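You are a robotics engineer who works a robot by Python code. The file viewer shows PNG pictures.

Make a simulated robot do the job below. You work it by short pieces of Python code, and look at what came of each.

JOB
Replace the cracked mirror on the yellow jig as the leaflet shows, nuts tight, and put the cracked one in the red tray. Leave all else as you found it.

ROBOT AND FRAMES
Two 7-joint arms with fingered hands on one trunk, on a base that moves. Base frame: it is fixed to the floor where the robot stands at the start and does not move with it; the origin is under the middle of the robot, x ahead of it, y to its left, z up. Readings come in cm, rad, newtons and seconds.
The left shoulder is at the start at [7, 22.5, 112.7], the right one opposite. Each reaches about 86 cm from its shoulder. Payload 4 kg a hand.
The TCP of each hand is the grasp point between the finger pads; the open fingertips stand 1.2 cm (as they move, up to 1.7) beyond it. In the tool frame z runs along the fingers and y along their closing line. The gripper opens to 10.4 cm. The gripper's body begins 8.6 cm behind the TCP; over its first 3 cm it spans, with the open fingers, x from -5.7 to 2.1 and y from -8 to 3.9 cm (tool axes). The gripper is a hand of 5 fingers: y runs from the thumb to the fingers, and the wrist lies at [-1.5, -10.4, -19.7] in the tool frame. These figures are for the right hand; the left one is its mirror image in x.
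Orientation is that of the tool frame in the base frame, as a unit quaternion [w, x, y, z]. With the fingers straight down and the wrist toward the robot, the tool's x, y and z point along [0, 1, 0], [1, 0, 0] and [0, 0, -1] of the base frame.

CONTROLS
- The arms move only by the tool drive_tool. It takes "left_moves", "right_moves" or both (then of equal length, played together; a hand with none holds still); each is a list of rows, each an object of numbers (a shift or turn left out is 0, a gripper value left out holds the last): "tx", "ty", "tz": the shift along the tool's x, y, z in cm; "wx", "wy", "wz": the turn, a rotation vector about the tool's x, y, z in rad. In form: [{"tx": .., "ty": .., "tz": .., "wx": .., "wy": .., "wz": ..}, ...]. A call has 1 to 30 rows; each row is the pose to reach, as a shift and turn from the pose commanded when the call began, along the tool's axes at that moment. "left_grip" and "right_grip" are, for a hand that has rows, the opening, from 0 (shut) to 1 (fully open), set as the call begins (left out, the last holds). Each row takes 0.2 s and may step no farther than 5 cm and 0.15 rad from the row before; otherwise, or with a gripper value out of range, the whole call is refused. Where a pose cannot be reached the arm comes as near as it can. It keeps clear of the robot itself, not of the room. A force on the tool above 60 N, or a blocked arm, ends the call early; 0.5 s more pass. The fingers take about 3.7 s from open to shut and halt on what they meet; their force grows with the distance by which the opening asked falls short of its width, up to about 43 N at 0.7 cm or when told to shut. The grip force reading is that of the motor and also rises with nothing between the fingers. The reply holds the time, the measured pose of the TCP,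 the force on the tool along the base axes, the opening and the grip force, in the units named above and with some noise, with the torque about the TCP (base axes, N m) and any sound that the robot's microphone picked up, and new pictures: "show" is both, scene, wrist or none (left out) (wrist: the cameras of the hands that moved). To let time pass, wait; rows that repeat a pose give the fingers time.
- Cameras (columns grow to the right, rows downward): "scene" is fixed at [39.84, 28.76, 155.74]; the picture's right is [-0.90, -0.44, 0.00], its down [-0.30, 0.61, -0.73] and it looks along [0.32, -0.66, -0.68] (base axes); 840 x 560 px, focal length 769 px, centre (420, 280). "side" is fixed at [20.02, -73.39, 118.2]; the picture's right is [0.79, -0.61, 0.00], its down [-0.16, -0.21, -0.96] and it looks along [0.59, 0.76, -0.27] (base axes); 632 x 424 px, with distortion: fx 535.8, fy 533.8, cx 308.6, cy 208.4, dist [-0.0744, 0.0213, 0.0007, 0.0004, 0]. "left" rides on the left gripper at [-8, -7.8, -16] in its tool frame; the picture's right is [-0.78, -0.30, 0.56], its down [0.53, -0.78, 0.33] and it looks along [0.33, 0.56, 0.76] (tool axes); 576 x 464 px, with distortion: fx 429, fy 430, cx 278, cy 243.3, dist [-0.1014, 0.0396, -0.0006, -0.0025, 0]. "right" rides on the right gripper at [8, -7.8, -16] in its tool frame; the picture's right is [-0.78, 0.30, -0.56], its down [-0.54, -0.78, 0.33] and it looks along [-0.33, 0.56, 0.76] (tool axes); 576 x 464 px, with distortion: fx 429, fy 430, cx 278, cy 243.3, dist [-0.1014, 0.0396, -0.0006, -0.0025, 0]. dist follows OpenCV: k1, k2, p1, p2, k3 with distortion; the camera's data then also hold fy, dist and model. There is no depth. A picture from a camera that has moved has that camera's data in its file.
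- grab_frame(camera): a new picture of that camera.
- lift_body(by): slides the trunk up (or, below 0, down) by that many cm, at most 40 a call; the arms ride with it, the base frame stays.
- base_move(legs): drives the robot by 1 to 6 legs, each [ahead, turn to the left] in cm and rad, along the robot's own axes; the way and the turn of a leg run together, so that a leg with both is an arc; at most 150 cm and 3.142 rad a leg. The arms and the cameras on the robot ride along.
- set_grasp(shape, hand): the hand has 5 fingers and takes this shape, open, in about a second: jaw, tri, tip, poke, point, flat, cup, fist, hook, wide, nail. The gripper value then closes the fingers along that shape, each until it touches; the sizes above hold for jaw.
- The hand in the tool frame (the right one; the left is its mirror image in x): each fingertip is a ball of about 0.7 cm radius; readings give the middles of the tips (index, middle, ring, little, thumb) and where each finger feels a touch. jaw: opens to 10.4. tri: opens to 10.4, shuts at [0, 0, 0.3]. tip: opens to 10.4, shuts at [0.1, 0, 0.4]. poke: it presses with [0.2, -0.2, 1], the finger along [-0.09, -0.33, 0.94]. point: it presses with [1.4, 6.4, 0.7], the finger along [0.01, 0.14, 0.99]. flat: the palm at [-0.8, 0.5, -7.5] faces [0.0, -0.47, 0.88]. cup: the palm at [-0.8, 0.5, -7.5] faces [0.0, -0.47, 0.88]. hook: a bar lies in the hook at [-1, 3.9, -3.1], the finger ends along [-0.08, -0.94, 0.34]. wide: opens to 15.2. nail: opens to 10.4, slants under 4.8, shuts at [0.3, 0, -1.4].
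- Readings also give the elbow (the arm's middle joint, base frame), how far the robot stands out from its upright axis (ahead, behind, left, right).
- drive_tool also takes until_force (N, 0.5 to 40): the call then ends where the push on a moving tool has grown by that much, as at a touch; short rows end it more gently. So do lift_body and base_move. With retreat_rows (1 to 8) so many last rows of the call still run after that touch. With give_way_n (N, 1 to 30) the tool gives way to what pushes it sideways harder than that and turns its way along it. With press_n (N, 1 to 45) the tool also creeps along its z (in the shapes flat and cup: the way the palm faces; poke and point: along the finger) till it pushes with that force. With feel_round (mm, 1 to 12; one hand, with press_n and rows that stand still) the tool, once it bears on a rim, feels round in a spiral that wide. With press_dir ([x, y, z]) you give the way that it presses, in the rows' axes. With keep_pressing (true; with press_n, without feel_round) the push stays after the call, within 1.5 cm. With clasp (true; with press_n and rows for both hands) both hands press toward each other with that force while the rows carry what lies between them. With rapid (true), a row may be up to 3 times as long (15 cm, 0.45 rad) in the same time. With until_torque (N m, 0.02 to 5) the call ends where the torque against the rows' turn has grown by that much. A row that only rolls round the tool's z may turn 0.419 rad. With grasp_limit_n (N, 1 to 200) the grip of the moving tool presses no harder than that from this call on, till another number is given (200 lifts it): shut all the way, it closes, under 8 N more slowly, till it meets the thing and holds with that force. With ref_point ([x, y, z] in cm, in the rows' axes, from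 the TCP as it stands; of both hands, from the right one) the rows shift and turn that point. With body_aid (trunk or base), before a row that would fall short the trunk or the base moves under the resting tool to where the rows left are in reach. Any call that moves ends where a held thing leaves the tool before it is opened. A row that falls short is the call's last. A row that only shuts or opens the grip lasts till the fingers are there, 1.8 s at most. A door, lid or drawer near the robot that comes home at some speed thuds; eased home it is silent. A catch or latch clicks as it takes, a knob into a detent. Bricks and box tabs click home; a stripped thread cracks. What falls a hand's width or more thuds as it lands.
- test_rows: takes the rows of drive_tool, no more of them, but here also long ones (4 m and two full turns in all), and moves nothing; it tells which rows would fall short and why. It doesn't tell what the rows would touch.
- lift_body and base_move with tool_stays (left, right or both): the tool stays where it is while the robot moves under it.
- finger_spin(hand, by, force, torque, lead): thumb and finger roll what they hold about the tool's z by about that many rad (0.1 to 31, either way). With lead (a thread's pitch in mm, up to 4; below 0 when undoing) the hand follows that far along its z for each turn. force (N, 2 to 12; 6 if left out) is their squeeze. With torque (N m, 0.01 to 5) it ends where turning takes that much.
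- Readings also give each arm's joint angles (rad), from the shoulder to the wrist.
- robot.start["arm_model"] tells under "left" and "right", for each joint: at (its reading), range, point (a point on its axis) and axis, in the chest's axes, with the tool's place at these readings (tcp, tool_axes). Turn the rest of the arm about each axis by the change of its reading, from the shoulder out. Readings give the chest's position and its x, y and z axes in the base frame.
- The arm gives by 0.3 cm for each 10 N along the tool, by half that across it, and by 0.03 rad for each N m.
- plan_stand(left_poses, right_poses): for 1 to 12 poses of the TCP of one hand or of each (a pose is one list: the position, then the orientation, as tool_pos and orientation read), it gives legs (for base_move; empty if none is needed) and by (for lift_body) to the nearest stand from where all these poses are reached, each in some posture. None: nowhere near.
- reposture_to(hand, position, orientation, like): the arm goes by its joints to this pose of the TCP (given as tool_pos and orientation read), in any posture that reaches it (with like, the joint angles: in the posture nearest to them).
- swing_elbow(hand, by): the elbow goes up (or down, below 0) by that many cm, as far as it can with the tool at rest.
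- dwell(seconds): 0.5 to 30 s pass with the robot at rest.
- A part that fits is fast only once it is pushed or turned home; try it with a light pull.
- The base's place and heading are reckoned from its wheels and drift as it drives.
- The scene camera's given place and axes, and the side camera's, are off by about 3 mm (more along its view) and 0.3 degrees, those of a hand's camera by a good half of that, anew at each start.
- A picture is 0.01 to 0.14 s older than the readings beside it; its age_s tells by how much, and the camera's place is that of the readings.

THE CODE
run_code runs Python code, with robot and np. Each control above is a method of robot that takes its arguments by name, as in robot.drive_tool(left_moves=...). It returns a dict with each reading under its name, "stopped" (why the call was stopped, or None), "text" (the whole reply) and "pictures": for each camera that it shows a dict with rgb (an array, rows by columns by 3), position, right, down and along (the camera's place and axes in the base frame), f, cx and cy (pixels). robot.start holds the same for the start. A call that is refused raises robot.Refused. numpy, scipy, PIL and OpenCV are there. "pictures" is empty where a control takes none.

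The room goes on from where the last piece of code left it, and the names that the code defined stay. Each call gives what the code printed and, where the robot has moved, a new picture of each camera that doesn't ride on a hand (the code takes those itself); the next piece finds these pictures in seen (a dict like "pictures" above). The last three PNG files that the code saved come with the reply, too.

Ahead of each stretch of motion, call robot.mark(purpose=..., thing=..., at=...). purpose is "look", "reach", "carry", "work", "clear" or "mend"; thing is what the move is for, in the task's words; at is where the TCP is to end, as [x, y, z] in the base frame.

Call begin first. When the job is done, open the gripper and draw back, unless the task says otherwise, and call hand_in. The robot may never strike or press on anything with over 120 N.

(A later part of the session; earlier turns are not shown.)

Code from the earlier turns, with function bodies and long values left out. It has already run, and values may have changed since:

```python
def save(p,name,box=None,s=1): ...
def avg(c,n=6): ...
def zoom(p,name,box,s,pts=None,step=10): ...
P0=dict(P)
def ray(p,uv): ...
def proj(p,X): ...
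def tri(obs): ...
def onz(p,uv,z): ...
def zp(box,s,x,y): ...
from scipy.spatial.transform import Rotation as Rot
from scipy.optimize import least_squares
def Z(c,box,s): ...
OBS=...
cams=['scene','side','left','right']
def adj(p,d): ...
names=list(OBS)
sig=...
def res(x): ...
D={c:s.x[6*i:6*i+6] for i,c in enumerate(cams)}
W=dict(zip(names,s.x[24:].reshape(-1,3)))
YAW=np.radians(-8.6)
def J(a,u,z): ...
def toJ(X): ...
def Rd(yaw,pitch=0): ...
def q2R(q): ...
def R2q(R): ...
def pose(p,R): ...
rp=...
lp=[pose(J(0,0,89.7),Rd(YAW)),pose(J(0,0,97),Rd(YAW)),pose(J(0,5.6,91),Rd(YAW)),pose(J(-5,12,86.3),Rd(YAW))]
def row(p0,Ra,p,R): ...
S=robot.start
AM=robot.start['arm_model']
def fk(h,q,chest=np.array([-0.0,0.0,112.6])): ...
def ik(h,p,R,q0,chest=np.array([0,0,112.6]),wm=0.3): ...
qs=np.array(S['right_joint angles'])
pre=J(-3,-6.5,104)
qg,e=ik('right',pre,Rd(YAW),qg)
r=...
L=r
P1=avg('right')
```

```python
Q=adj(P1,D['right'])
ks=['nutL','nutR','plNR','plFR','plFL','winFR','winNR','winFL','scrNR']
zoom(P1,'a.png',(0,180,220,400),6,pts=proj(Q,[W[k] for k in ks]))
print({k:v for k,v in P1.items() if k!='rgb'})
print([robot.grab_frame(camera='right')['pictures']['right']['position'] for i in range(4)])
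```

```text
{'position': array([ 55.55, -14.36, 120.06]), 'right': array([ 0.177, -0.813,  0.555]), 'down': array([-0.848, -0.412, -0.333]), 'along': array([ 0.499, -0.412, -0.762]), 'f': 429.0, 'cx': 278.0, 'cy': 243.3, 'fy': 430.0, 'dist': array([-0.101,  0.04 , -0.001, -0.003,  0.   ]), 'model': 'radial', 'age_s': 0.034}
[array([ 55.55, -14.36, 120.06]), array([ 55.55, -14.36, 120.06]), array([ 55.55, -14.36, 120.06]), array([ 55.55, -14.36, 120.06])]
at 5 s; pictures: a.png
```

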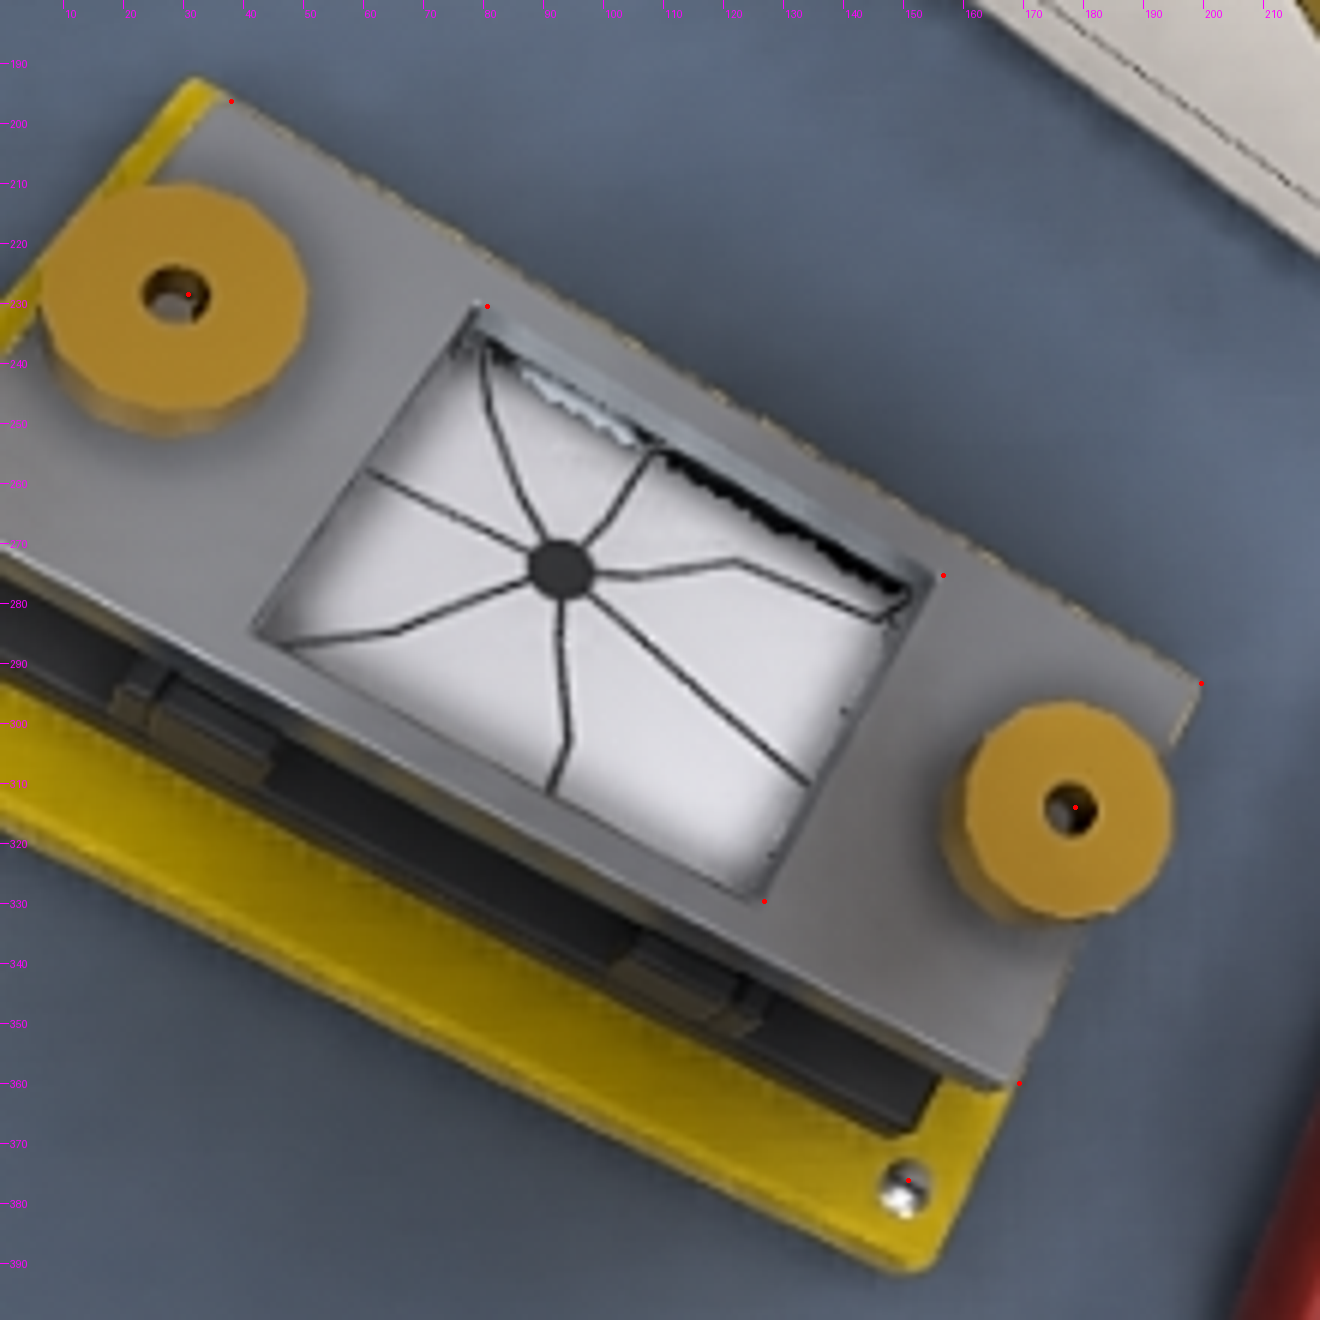

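```python
VIEWS={c:(c,P0[c]) for c in cams}
def addview(name,cam,p,box,s,d):
    VIEWS[name]=(cam,p)
    for k,(x,y) in d.items(): OBS.setdefault(k,[]).append((name,zp(box,s,x,y)))
EXTRA=[]  # (view, uv, X known, sigma px)
def ba():
    global D,W,names
    names=[n for n in OBS if len(OBS[n])>1]
    X0=np.array([tri([(VIEWS[v][1],uv) for v,uv in OBS[n]])[0] for n in names])
    def res(x):
        Dd={c:x[6*i:6*i+6] for i,c in enumerate(cams)};X=x[24:].reshape(-1,3)
        Q={v:adj(p,Dd[c]) for v,(c,p) in VIEWS.items()}
        r=[Dd[c]/sig[c] for c in cams]
        for v in Q:
            ix=[(i,uv) for i,n in enumerate(names) for vv,uv in OBS[n] if vv==v]
            if ix: r.append(((proj(Q[v],X[[i for i,_ in ix]])-np.array([uv for _,uv in ix]))/0.5).ravel())
        for v,uv,Xk,sg in EXTRA: r.append((proj(Q[v],Xk)[0]-uv)/sg)
        return np.concatenate(r)
    s=least_squares(res,np.r_[np.concatenate([D[c] for c in cams]),X0.ravel()],loss='soft_l1',f_scale=2,x_scale='jac')
    D={c:s.x[6*i:6*i+6] for i,c in enumerate(cams)};W=dict(zip(names,s.x[24:].reshape(-1,3)))
    cov=np.linalg.inv(s.jac.T@s.jac)
    print(D,'rms',np.sqrt(np.mean(s.fun[24:]**2))*.5,'sd',np.sqrt(np.diag(cov))[24:30])
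addview('r1','right',P1,(0,180),6,dict(nutL=(176,294),nutR=(1070,809),plFR=(1200,684),winFL=(475,301),winFR=(939,575),winNR=(757,902),scrNR=(904,1189),plNR=(1012,1087)))
ba()
for k in ks: print(k,W[k].round(2),toJ(W[k]))
from scipy.spatial.transform import Slerp
from scipy.interpolate import PchipInterpolator
def cur(h): return np.array(L[h+'_tool_pos'],float),q2R(L[h+'_orientation'])
def brief(r,h):
    print('t',r['t'],'stop:',r['stopped'],'| pos',r[h+'_tool_pos'],'J',toJ(r[h+'_tool_pos']),'q',r[h+'_orientation'],'F',r[h+'_force'],'T',r[h+'_ft_torque'],'w',r[h+'_gripper_width'],'gf',r[h+'_grasp_force'])
    print('  tips',r[h+'_fingertips'])
    base=set(S.keys())
    for k in r:
        if k not in base: print('  ',k,':',r[k])
def path(h,wps,R=None,step=2.5,hold=0,nmin=1):
    p0,Ra=cur(h);R=Ra if R is None else R
    pts=np.array([p0]+[np.array(w,float) for w in wps])
    d=np.r_[0,np.cumsum(np.maximum(np.linalg.norm(np.diff(pts,axis=0),axis=1),1e-6))]
    f=PchipInterpolator(d,pts)
    ang=np.linalg.norm(Rot.from_matrix(Ra.T@R).as_rotvec())
    n=int(min(30-hold,max(nmin,np.ceil(d[-1]*1.3/step),np.ceil(ang*1.3/0.12))))
    t=np.arange(1,n+1)/n; s=0.5*t+0.5*(3*t**2-2*t**3)
    sl=Slerp([0,1],Rot.from_matrix([Ra,R]))
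    rows=[row(p0,Ra,f(si*d[-1]),sl(min(si,1)).as_matrix()) for si in s]
    return rows+[rows[-1]]*hold
def go(h,wps,R=None,width=None,step=2.5,hold=0,nmin=1,check=True,**kw):
    global L
    rows=path(h,wps,R,step,hold,nmin)
    if check:
        t=robot.test_rows(**{h+'_moves':rows})['text']
        if 'every row is in reach' not in t: raise RuntimeError(t)
    if width is not None: kw[h+'_grip']=float(np.clip(width/10.4,0,1))
    L=robot.drive_tool(**{h+'_moves':rows},**kw);brief(L,h);return L
def mark(p,t,at): robot.mark(purpose=p,thing=t,at=[round(float(v),2) for v in at])
nR=W['nutR'].copy()
go('right',[[nR[0],nR[1],93.3]],Rd(YAW),width=3.9,step=1.8)
P2=avg('right');zoom(P2,'a.png',(0,120,400,400),3.5,pts=proj(adj(P2,D['right']),[W[k] for k in ks]))
```

```text
{'scene': array([ 0.016,  0.167,  0.047, -0.005, -0.002, -0.003]), 'side': array([ 0.118, -0.008, -0.083,  0.   ,  0.001, -0.002]), 'left': array([-0.023, -0.042, -0.077,  0.   , -0.   , -0.001]), 'right': array([-0.031, -0.062,  0.031,  0.002, -0.004, -0.   ])} rms 0.24258890651050866 sd [0.103 0.096 0.142 0.102 0.096 0.14 ]
nutL [ 66.92 -11.87  91.2 ] [ 0.    5.75 91.2 ]
nutR [ 65.26 -22.99  91.22] [ 0.03 -5.49 91.22]
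plNR [ 62.3  -23.77  89.73] [-2.79 -6.71 89.73]
plFR [ 67.94 -24.57  89.77] [ 2.91 -6.66 89.77]
plFL [ 69.93 -11.17  89.67] [ 2.87  6.89 89.67]
winFR [ 67.97 -20.91  89.71] [ 2.39 -3.04 89.71]
winNR [ 63.35 -20.18  89.75] [-2.29 -3.01 89.75]
winFL [ 68.87 -14.66  89.68] [ 2.35  3.28 89.68]
scrNR [ 61.36 -23.8   86.46] [-3.71 -6.88 86.46]
t 7.2 stop: None | pos [65.44, -22.96, 93.13] J [ 0.2  -5.44 93.13] q [-0.001, 0.757, 0.653, 0.0] F [0.9, -0.2, -0.2] T [0.03, -0.02, 0.0] w 3.68 gf 0.0
  tips [[0.07, 2.59, 0.32], [-0.91, -0.33, -4.67], [-2.54, -0.71, -5.5], [-3.6, -0.82, -6.11], [-0.09, -2.66, 0.27]]
   right joints allow a turn about the tool's z of : [1.92, -2.094]
at 7 s; pictures: scene, side, a.png
```

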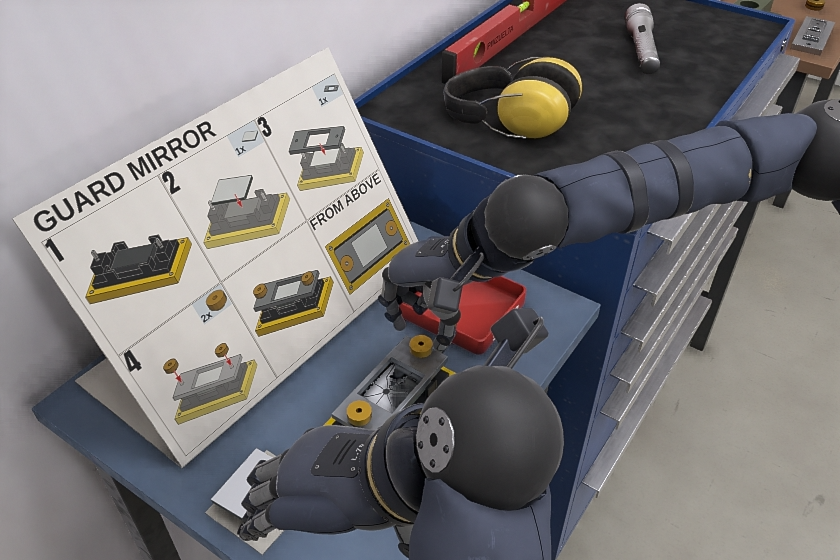

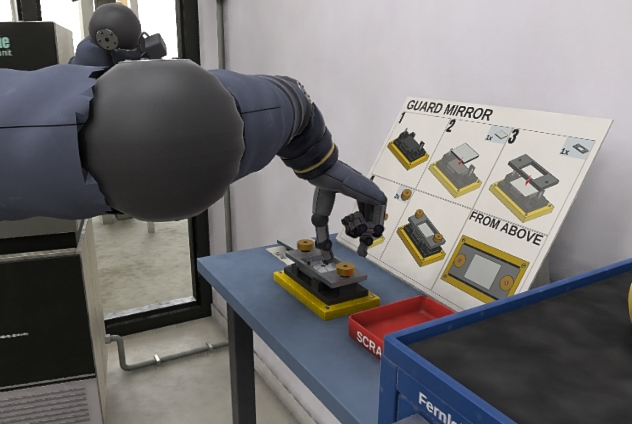

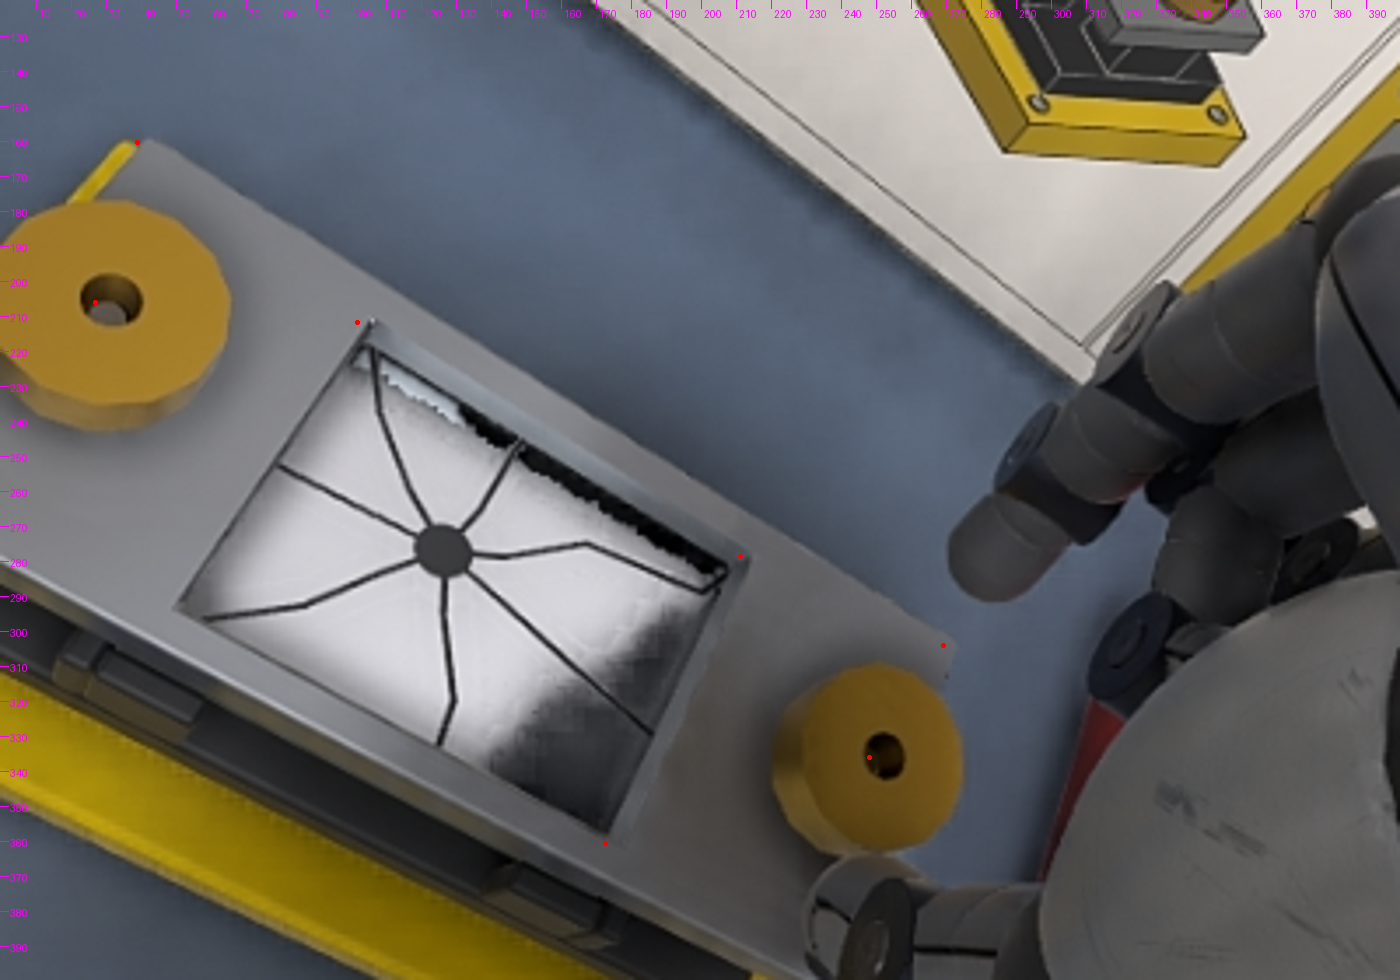

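```python
def tool_from_cam(p,h):
    p0=P0[h];Rc0=np.array([p0['right'],p0['down'],p0['along']]).T
    Rt0=q2R(S[h+'_orientation']);Rtc=Rt0.T@Rc0
    Rc=np.array([p['right'],p['down'],p['along']]).T
    Rt=Rot.from_matrix(Rc@Rtc.T).as_matrix()
    off=np.array([8 if h=='right' else -8,-7.75,-16.0])
    return p['position']-Rt@off,Rt
for p in (P0['right'],P1,P2):
    t,R=tool_from_cam(p,'right');print(t,np.round(R2q(R),4))
print(q2R(S['right_orientation']).T@(P0['right']['position']-S['right_tool_pos']), q2R(S['left_orientation']).T@(P0['left']['position']-S['left_tool_pos']))
t,R=tool_from_cam(P2,'right')
tips=np.array(L['right_fingertips'])@R.T+t
Q=adj(P2,D['right'])
def ballpts(Q,c,r=0.7):
    v=c-Q['position'];v/=np.linalg.norm(v);e1=np.cross(v,[0,0,1]);e1/=np.linalg.norm(e1);e2=np.cross(v,e1)
    return [c+r*(np.cos(a)*e1+np.sin(a)*e2) for a in np.linspace(0,6.283,24)]
def circ(c,r,n=24): return [np.array(c)+r*np.array([np.cos(a),np.sin(a),0]) for a in np.linspace(0,6.283,n)]
zoom(P2,'a.png',(200,240,340,410),7,pts=proj(Q,ballpts(Q,tips[0])+ballpts(Q,tips[4])+circ(nR,1.25)))
Ps=avg('scene');Q=adj(Ps,D['scene'])
zoom(Ps,'b.png',(375,290,470,375),11,pts=proj(Q,ballpts(Q,tips[0])+ballpts(Q,tips[4])+circ(nR,1.25)))
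Pd=avg('side');Q=adj(Pd,D['side'])
zoom(Pd,'c.png',(305,220,390,295),12,pts=proj(Q,ballpts(Q,tips[0])+ballpts(Q,tips[4])+circ(nR,1.25)))
print(L['text'])
```

```text
[ 45.907 -32.203 110.75 ] [-0.     0.707  0.707 -0.001]
[ 62.019 -23.409 104.05 ] [-0.001  0.757  0.653 -0.   ]
[ 65.381 -22.984  93.31 ] [-0.001  0.757  0.653 -0.001]
[  7.997  -7.733 -16.06 ] [ -7.973  -7.743 -15.978]
t: 7.2
left_tool_pos: [57.19, 5.1, 102.9]
left_orientation: [0.0, 0.707, 0.707, -0.001]
left_force: [-0.3, 0.3, -0.3]
left_ft_torque: [-0.01, -0.01, -0.01]
left_gripper_width: 10.38
left_grasp_force: 0.1
left_shape: jaw
left_fingertips: [[-0.61, 5.8, 0.39], [0.97, 5.88, 0.39], [2.81, 6.02, 0.0], [4.31, 5.6, -1.87], [-0.01, -5.91, 0.2]]
left_joint angles: [1.175, 0.187, -0.723, 1.756, 0.524, -2.009, 0.838]
left_elbow: [37.54, 27.03, 101.19]
right_tool_pos: [65.44, -22.96, 93.13]
right_orientation: [-0.001, 0.757, 0.653, 0.0]
right_force: [0.9, -0.2, -0.2]
right_ft_torque: [0.03, -0.02, 0.0]
right_gripper_width: 3.68
right_grasp_force: 0.0
right_shape: tip
right_fingertips: [[0.07, 2.59, 0.32], [-0.91, -0.33, -4.67], [-2.54, -0.71, -5.5], [-3.6, -0.82, -6.11], [-0.09, -2.66, 0.27]]
right_joint angles: [1.623, 0.771, -1.639, 1.585, 1.051, -1.19, 1.08]
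right_elbow: [32.25, -43.98, 113.91]
right joints allow a turn about the tool's z of: [1.92, -2.094]
trunk travel left (down, up): [-62.2, 31.8]
robot x, y, heading: [-0.48, 0.29, 0.0]
stands out: [70.4, 27.0, 34.2, 51.1]
chest position: [-0.07, 0.09, 112.66]
chest axes: [[1.0, 0.0, -0.0003], [0.0, 1.0, 0.0001], [0.0003, -0.0001, 1.0]]
at 7 s; pictures: a.png, b.png, c.png
```

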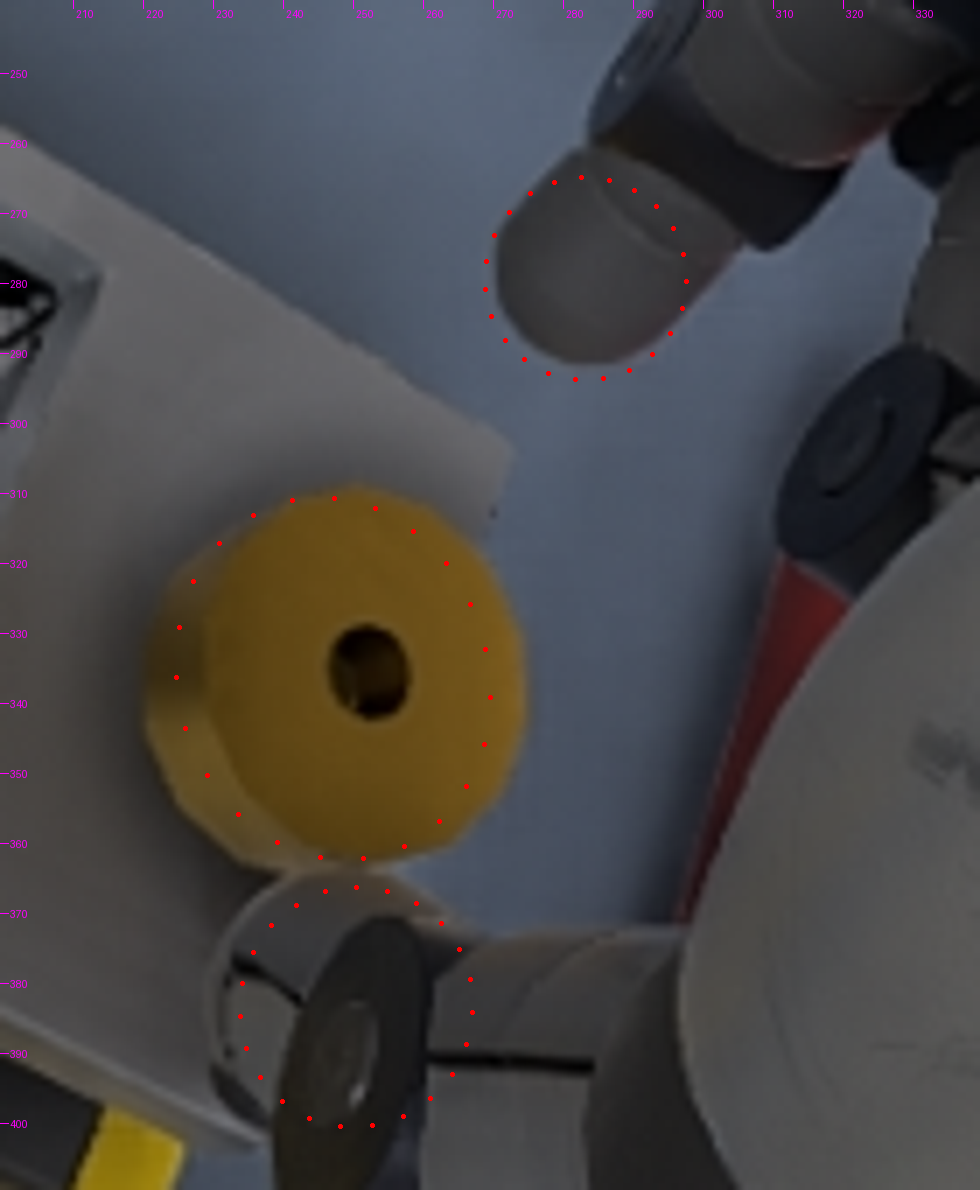

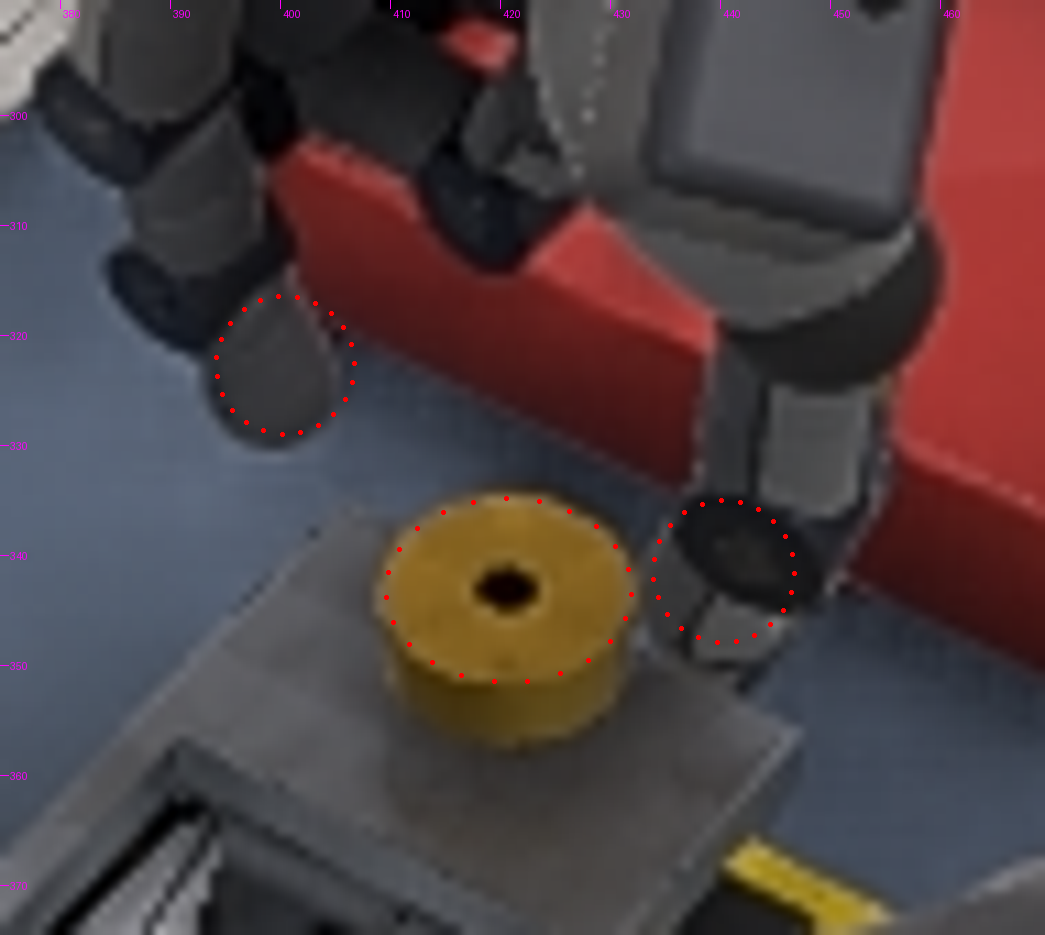

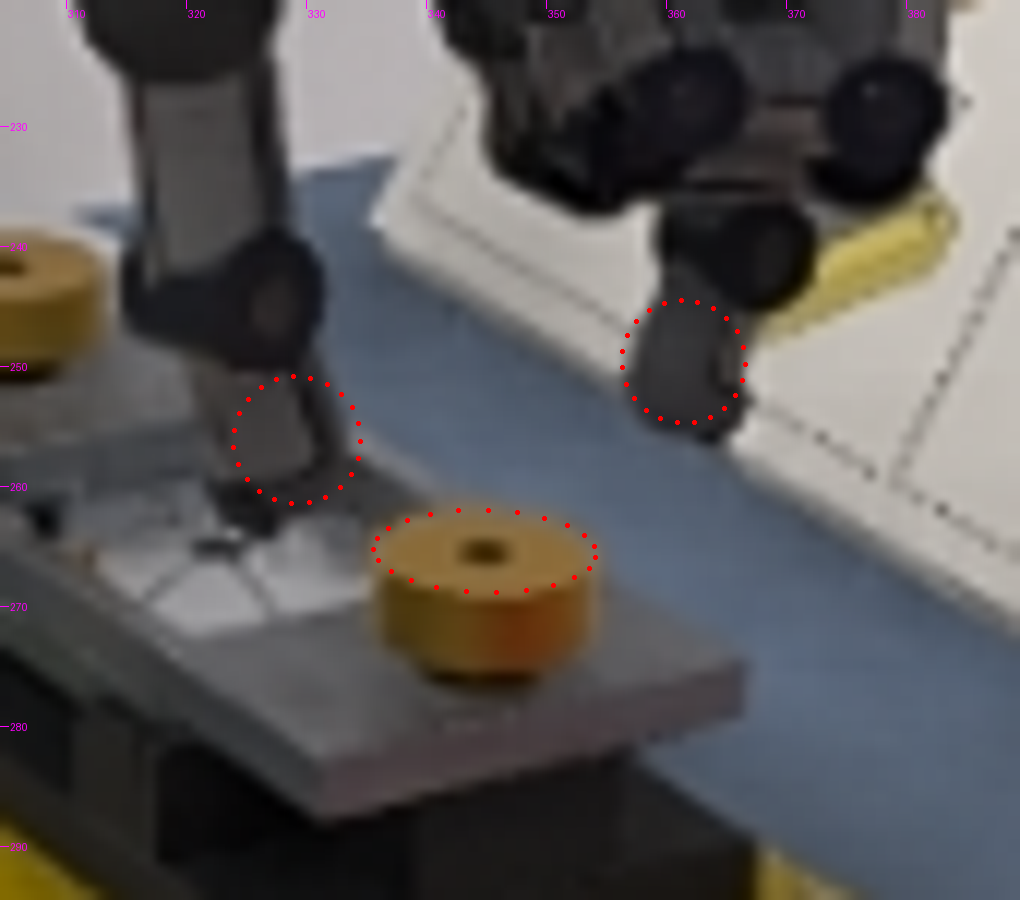

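```python
addview('r2','right',P2,(0,120),3.5,dict(nutL=(111,299),nutR=(885,755),plFR=(957,643),winFL=(371,318),winFR=(753,555),winNR=(614,843),plFL=(148,137),winNL=(175,608),crack=(443,550)))
addview('r1','right',P1,(0,180),6,dict(winNL=(249,632),crack=(561,570)))
addview('scene','scene',P0['scene'],(310,320),8,dict(crack=(610,571),winNL=(652,747)))
addview('right','right',P0['right'],(0,30),6,dict(crack=(582,486),winNL=(363,438)))
addview('side','side',P0['side'],(255,225),9,dict(crack=(615,365)))
def ba():
    global D,W,names,DV
    names=[n for n in OBS if len(OBS[n])>1]
    hv=[v for v in VIEWS if VIEWS[v][0] in('left','right')];o=24+6*len(hv)
    X0=np.array([tri([(VIEWS[v][1],uv) for v,uv in OBS[n]])[0] for n in names])
    IX={v:[(i,uv) for i,n in enumerate(names) for vv,uv in OBS[n] if vv==v] for v in VIEWS}
    def res(x):
        Dd={c:x[6*i:6*i+6] for i,c in enumerate(cams)};X=x[o:].reshape(-1,3)
        Dv={v:x[24+6*i:30+6*i] for i,v in enumerate(hv)}
        r=[Dd[c]/sig[c] for c in cams]+[Dv[v]/[.07,.07,.07,.001,.001,.001] for v in hv]
        for v,(c,p) in VIEWS.items():
            ix=IX[v]
            if ix: r.append(((proj(adj(p,Dd[c]+Dv.get(v,0)),X[[i for i,_ in ix]])-np.array([uv for _,uv in ix]))/0.5).ravel())
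        for v,uv,Xk,sg in EXTRA: r.append((proj(adj(VIEWS[v][1],Dd[VIEWS[v][0]]),Xk)[0]-uv)/sg)
        return np.concatenate(r)
    s=least_squares(res,np.r_[np.concatenate([D[c] for c in cams]),np.zeros(o-24),X0.ravel()],loss='soft_l1',f_scale=2,x_scale='jac')
    D={c:s.x[6*i:6*i+6] for i,c in enumerate(cams)};W=dict(zip(names,s.x[o:].reshape(-1,3)));DV={v:s.x[24+6*i:30+6*i] for i,v in enumerate(hv)}
    cov=np.linalg.inv(s.jac.T@s.jac)
    print(D,'rms',np.sqrt(np.mean(s.fun[o:]**2))*.5,'sd',np.sqrt(np.diag(cov))[o:o+6])
    for v in hv: print(v,tool_from_cam(adj(VIEWS[v][1],DV[v]),VIEWS[v][0])[0])
tipI=np.array([0.03,2.58,0.31])
EXTRA=[('r2',zp((200,240),7,589,271),R@tipI+t,1.5),('scene',zp((375,290),11,274,385),R@tipI+np.array([65.37,-22.97,93.22]),0.8),('side',zp((305,220),12,690,376),R@tipI+np.array([65.37,-22.97,93.22]),0.8)]
ba()
for k in ks+['crack','newFR','newFL','newNL','newNR','cardNR','tabNR']: print(k,W[k].round(2),toJ(W[k]))
```

```text
{'scene': array([ 0.071,  0.114,  0.172, -0.004, -0.001, -0.002]), 'side': array([ 0.024, -0.059, -0.058,  0.001,  0.002, -0.003]), 'left': array([ 0.012, -0.067, -0.206,  0.001,  0.   , -0.   ]), 'right': array([-0.084, -0.009,  0.008,  0.001, -0.001,  0.001])} rms 0.23447577835824956 sd [0.071 0.069 0.097 0.068 0.069 0.094]
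left [ 57.185   5.113 102.927]
right [ 45.905 -32.147 110.807]
r1 [ 62.048 -23.471 104.034]
r2 [ 65.338 -22.944  93.248]
nutL [ 66.83 -12.    91.36] [-0.06  5.6  91.36]
nutR [ 65.16 -23.06  91.4 ] [-0.06 -5.58 91.4 ]
plNR [ 62.21 -23.83  89.9 ] [-2.87 -6.79 89.9 ]
plFR [ 67.82 -24.64  89.95] [ 2.8  -6.75 89.95]
plFL [ 69.82 -11.28  89.87] [ 2.78  6.76 89.87]
winFR [ 67.84 -21.    89.9 ] [ 2.27 -3.14 89.9 ]
winNR [ 63.24 -20.24  89.9 ] [-2.39 -3.08 89.9 ]
winFL [ 68.77 -14.78  89.86] [ 2.27  3.15 89.86]
scrNR [ 61.29 -23.86  86.63] [-3.78 -6.96 86.63]
crack [ 66.36 -16.9   89.2 ] [ 0.2   0.69 89.2 ]
newFR [75.87 -5.64 87.16] [ 7.92 13.24 87.16]
newFL [76.41  1.37 87.14] [ 7.4  20.26 87.14]
newNL [70.81  1.68 87.12] [ 1.83 19.73 87.12]
newNR [70.34 -5.23 87.12] [ 2.38 12.82 87.12]
cardNR [67.98 -5.69 85.27] [ 0.12 12.01 85.27]
tabNR [ 49.86 -44.19  85.26] [-12.03 -28.76  85.26]
at 7 s; pictures: none, as the robot has not moved
```

```python
EST={'right':[np.array([65.34,-22.95,93.24]),Rd(YAW)],'left':[np.array([57.18,5.10,102.92]),Rd(0)]}
def cur(h): return EST[h][0].copy(),EST[h][1].copy()
def meas(h,r=None):
    r=r or L
    p=robot.grab_frame(camera=h)['pictures'][h]
    a=np.array(r[h+'_tool_pos']);b=tool_from_cam(p,h)[0]
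    return (a+b)/2
def go(h,wps,R=None,width=None,step=2.5,hold=0,nmin=1,check=True,**kw):
    global L
    rows=path(h,wps,R,step,hold,nmin)
    if check:
        t=robot.test_rows(**{h+'_moves':rows})['text']
        if 'every row is in reach' not in t: raise RuntimeError(t)
    if width is not None: kw[h+'_grip']=float(np.clip(width/10.4,0,1))
    L=robot.drive_tool(**{h+'_moves':rows},**kw);brief(L,h)
    m=meas(h)
    if L['stopped'] or 'press_n' in kw or 'give_way_n' in kw: EST[h]=[m,EST[h][1] if R is None else q2R(L[h+'_orientation'])]
    else: EST[h]=[np.array(wps[-1],float),EST[h][1] if R is None else R]
    print('  meas',m.round(2),'est',EST[h][0].round(2))
    return L
nR=W['nutR'].copy();nL=W['nutL'].copy()
go('right',[[nR[0],nR[1],91.17]],step=0.8)
P3=avg('right');zoom(P3,'a.png',(190,240,350,400),7)
mark('work','right nut',EST['right'][0])
L=robot.finger_spin(hand='right',by=-6.28,force=10,lead=-1.0);print(L['text'])
print(meas('right'))
P4=avg('right');zoom(P4,'b.png',(190,240,350,400),7)
Pd=avg('side');zoom(Pd,'c.png',(305,220,390,295),12)
```

```text
t 8.3 stop: None | pos [65.07, -23.11, 91.22] J [-0.15 -5.65 91.22] q [-0.001, 0.758, 0.652, 0.0] F [0.6, -0.6, -0.6] T [-0.01, -0.01, 0.0] w 3.68 gf 0.0
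  tips [[0.07, 2.59, 0.32], [-0.91, -0.33, -4.67], [-2.54, -0.71, -5.5], [-3.6, -0.82, -6.11], [-0.09, -2.66, 0.27]]
   right joints allow a turn about the tool's z of : [2.094, -2.094]
  meas [ 65.13 -23.13  91.21] est [ 65.16 -23.06  91.17]
t: 38.8
left_tool_pos: [57.19, 5.1, 102.91]
left_orientation: [0.0, 0.707, 0.707, -0.001]
left_force: [-0.6, 0.6, -0.1]
left_mean force: [0.34, -0.07, 0.15]
left_ft_torque: [0.03, 0.02, -0.01]
left_gripper_width: 10.38
left_grasp_force: 0.3
left_shape: jaw
left_fingertips: [[-0.61, 5.8, 0.39], [0.97, 5.88, 0.39], [2.81, 6.02, 0.0], [4.31, 5.6, -1.87], [-0.01, -5.91, 0.2]]
left_joint angles: [1.175, 0.187, -0.723, 1.756, 0.524, -2.009, 0.838]
left_elbow: [37.54, 27.03, 101.19]
right_tool_pos: [65.22, -23.13, 91.29]
right_orientation: [0.007, 0.76, 0.65, 0.002]
right_force: [-0.2, -0.1, -0.3]
right_mean force: [-0.33, 0.13, -0.23]
right_ft_torque: [-0.04, -0.01, -0.02]
right_gripper_width: 2.57
right_grasp_force: 0.2
right_shape: tip
right_fingertips: [[-0.04, 2.13, 0.43], [-0.79, -0.38, -5.09], [-2.48, -0.7, -5.94], [-3.69, -0.75, -6.57], [-0.05, -2.11, 0.24]]
right_joint angles: [1.389, 0.764, -1.363, 1.597, 0.888, -1.293, 1.023]
right_elbow: [31.6, -44.05, 108.35]
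trunk travel left (down, up): [-62.2, 31.8]
robot x, y, heading: [-0.48, 0.29, 0.0]
stands out: [69.9, 27.0, 34.2, 51.3]
chest position: [-0.08, 0.09, 112.66]
chest axes: [[1.0, 0.0, -0.0002], [0.0, 1.0, 0.0001], [0.0002, -0.0001, 1.0]]
fingers rolled: -6.283
strokes: 4
[ 65.291 -23.087  91.289]
at 39 s; pictures: scene, side, a.png, b.png, c.png
```

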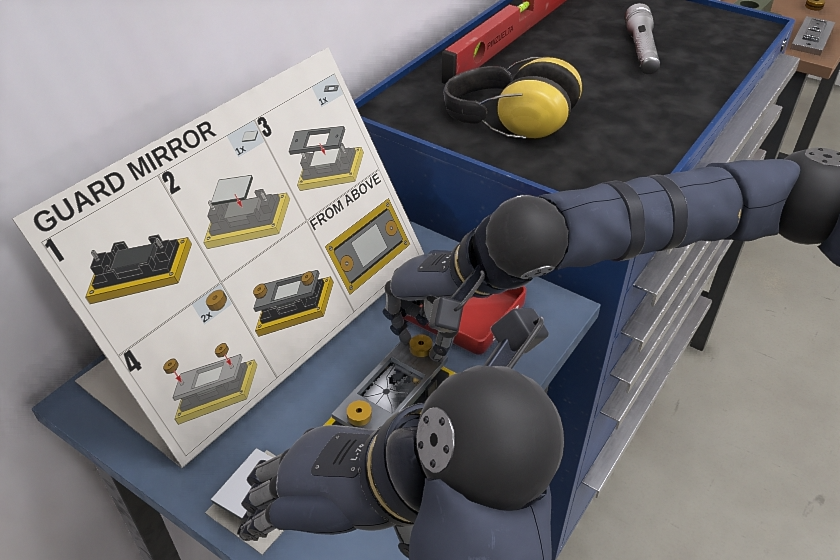

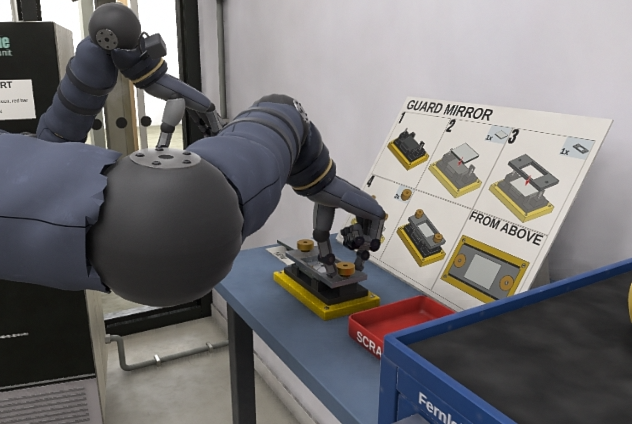

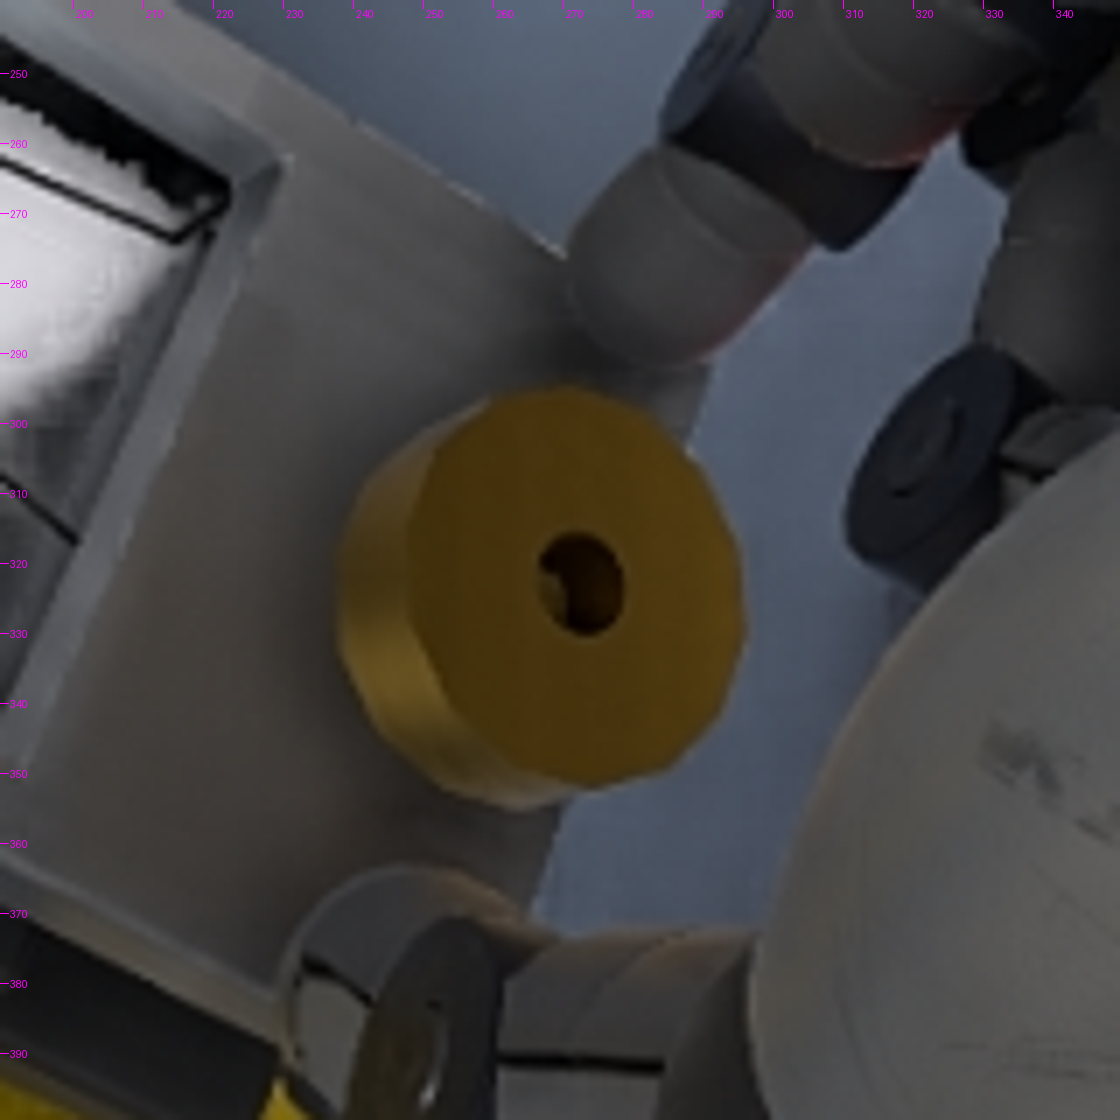

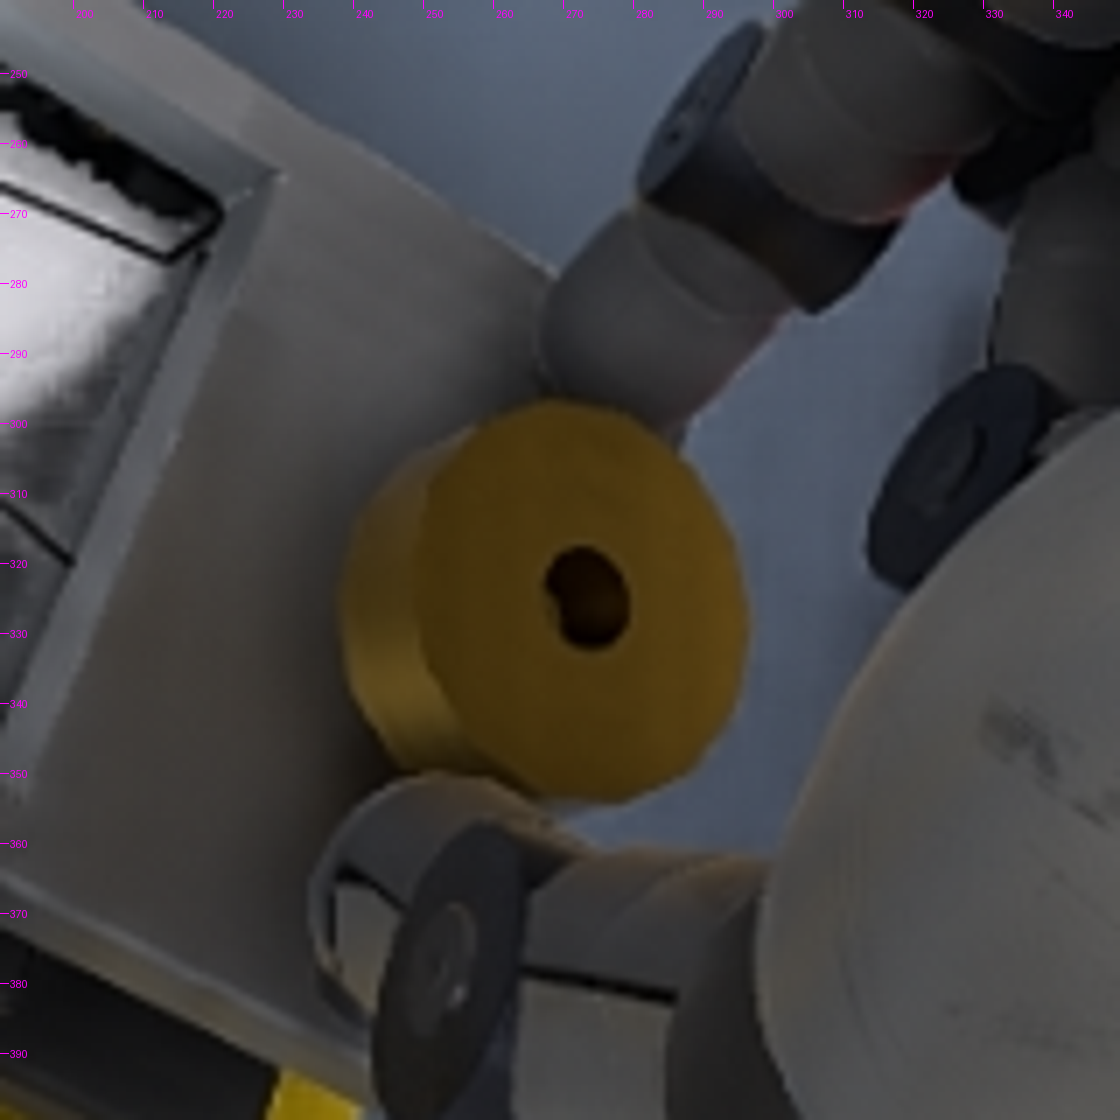

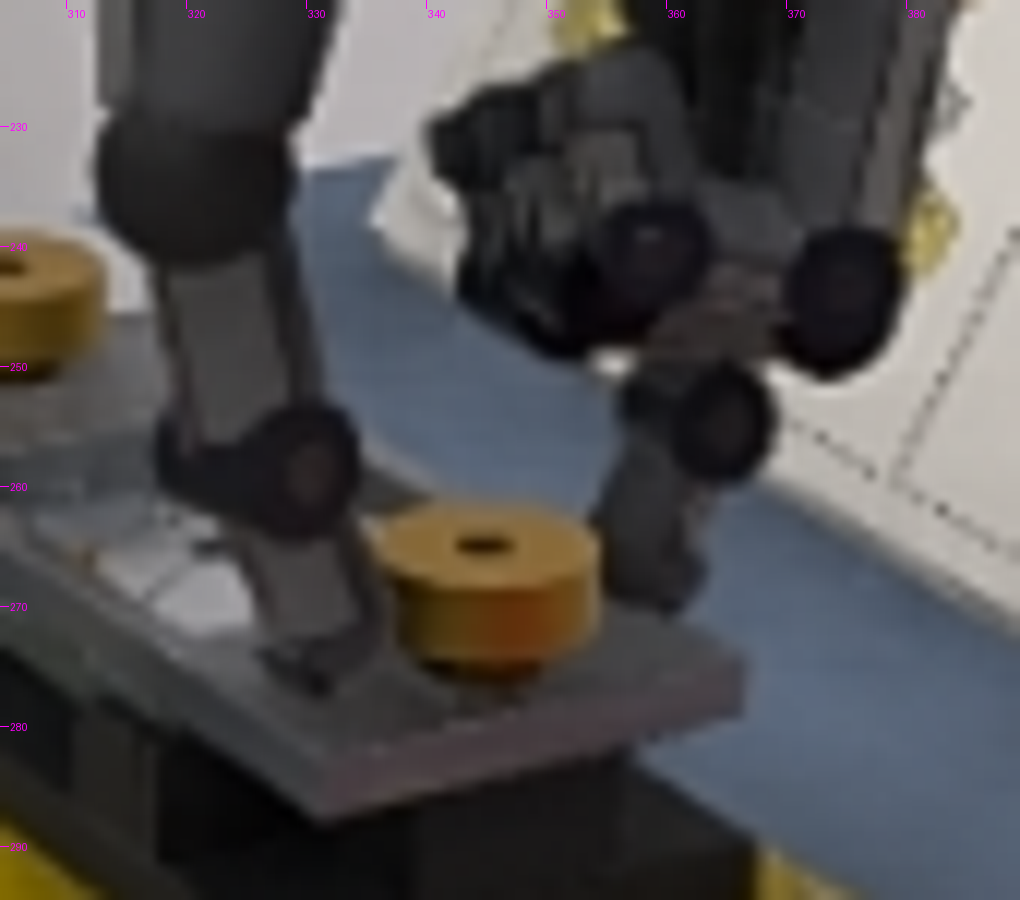

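```python
import time
t0=time.time()
L=robot.finger_spin(hand='right',by=-31,force=6,lead=-1.0); brief(L,'right'); print(L['right_elbow'], time.time()-t0)
print(meas('right'))
P4=avg('right');zoom(P4,'b.png',(190,240,350,400),7)
Pd=avg('side');zoom(Pd,'c.png',(305,220,390,295),12)
```

```text
t 109.4 stop: None | pos [65.32, -23.19, 91.65] J [ 0.11 -5.69 91.65] q [0.007, -0.014, 1.0, 0.004] F [-0.3, -0.1, 0.3] T [-0.03, 0.0, 0.01] w 2.75 gf 0.0
  tips [[-0.04, 2.13, 0.43], [-0.96, -0.34, -4.99], [-2.5, -0.67, -5.8], [-3.7, -0.77, -6.42], [0.0, -2.23, 0.32]]
   left_mean force : [-0.07, -0.09, -0.08]
   right_mean force : [-0.25, 0.04, -0.33]
   fingers rolled : -17.453
   strokes : 7
[35.96, -37.68, 108.38] 57.57547903060913
[ 65.266 -23.179  91.621]
at 109 s; pictures: scene, side, b.png, c.png
```

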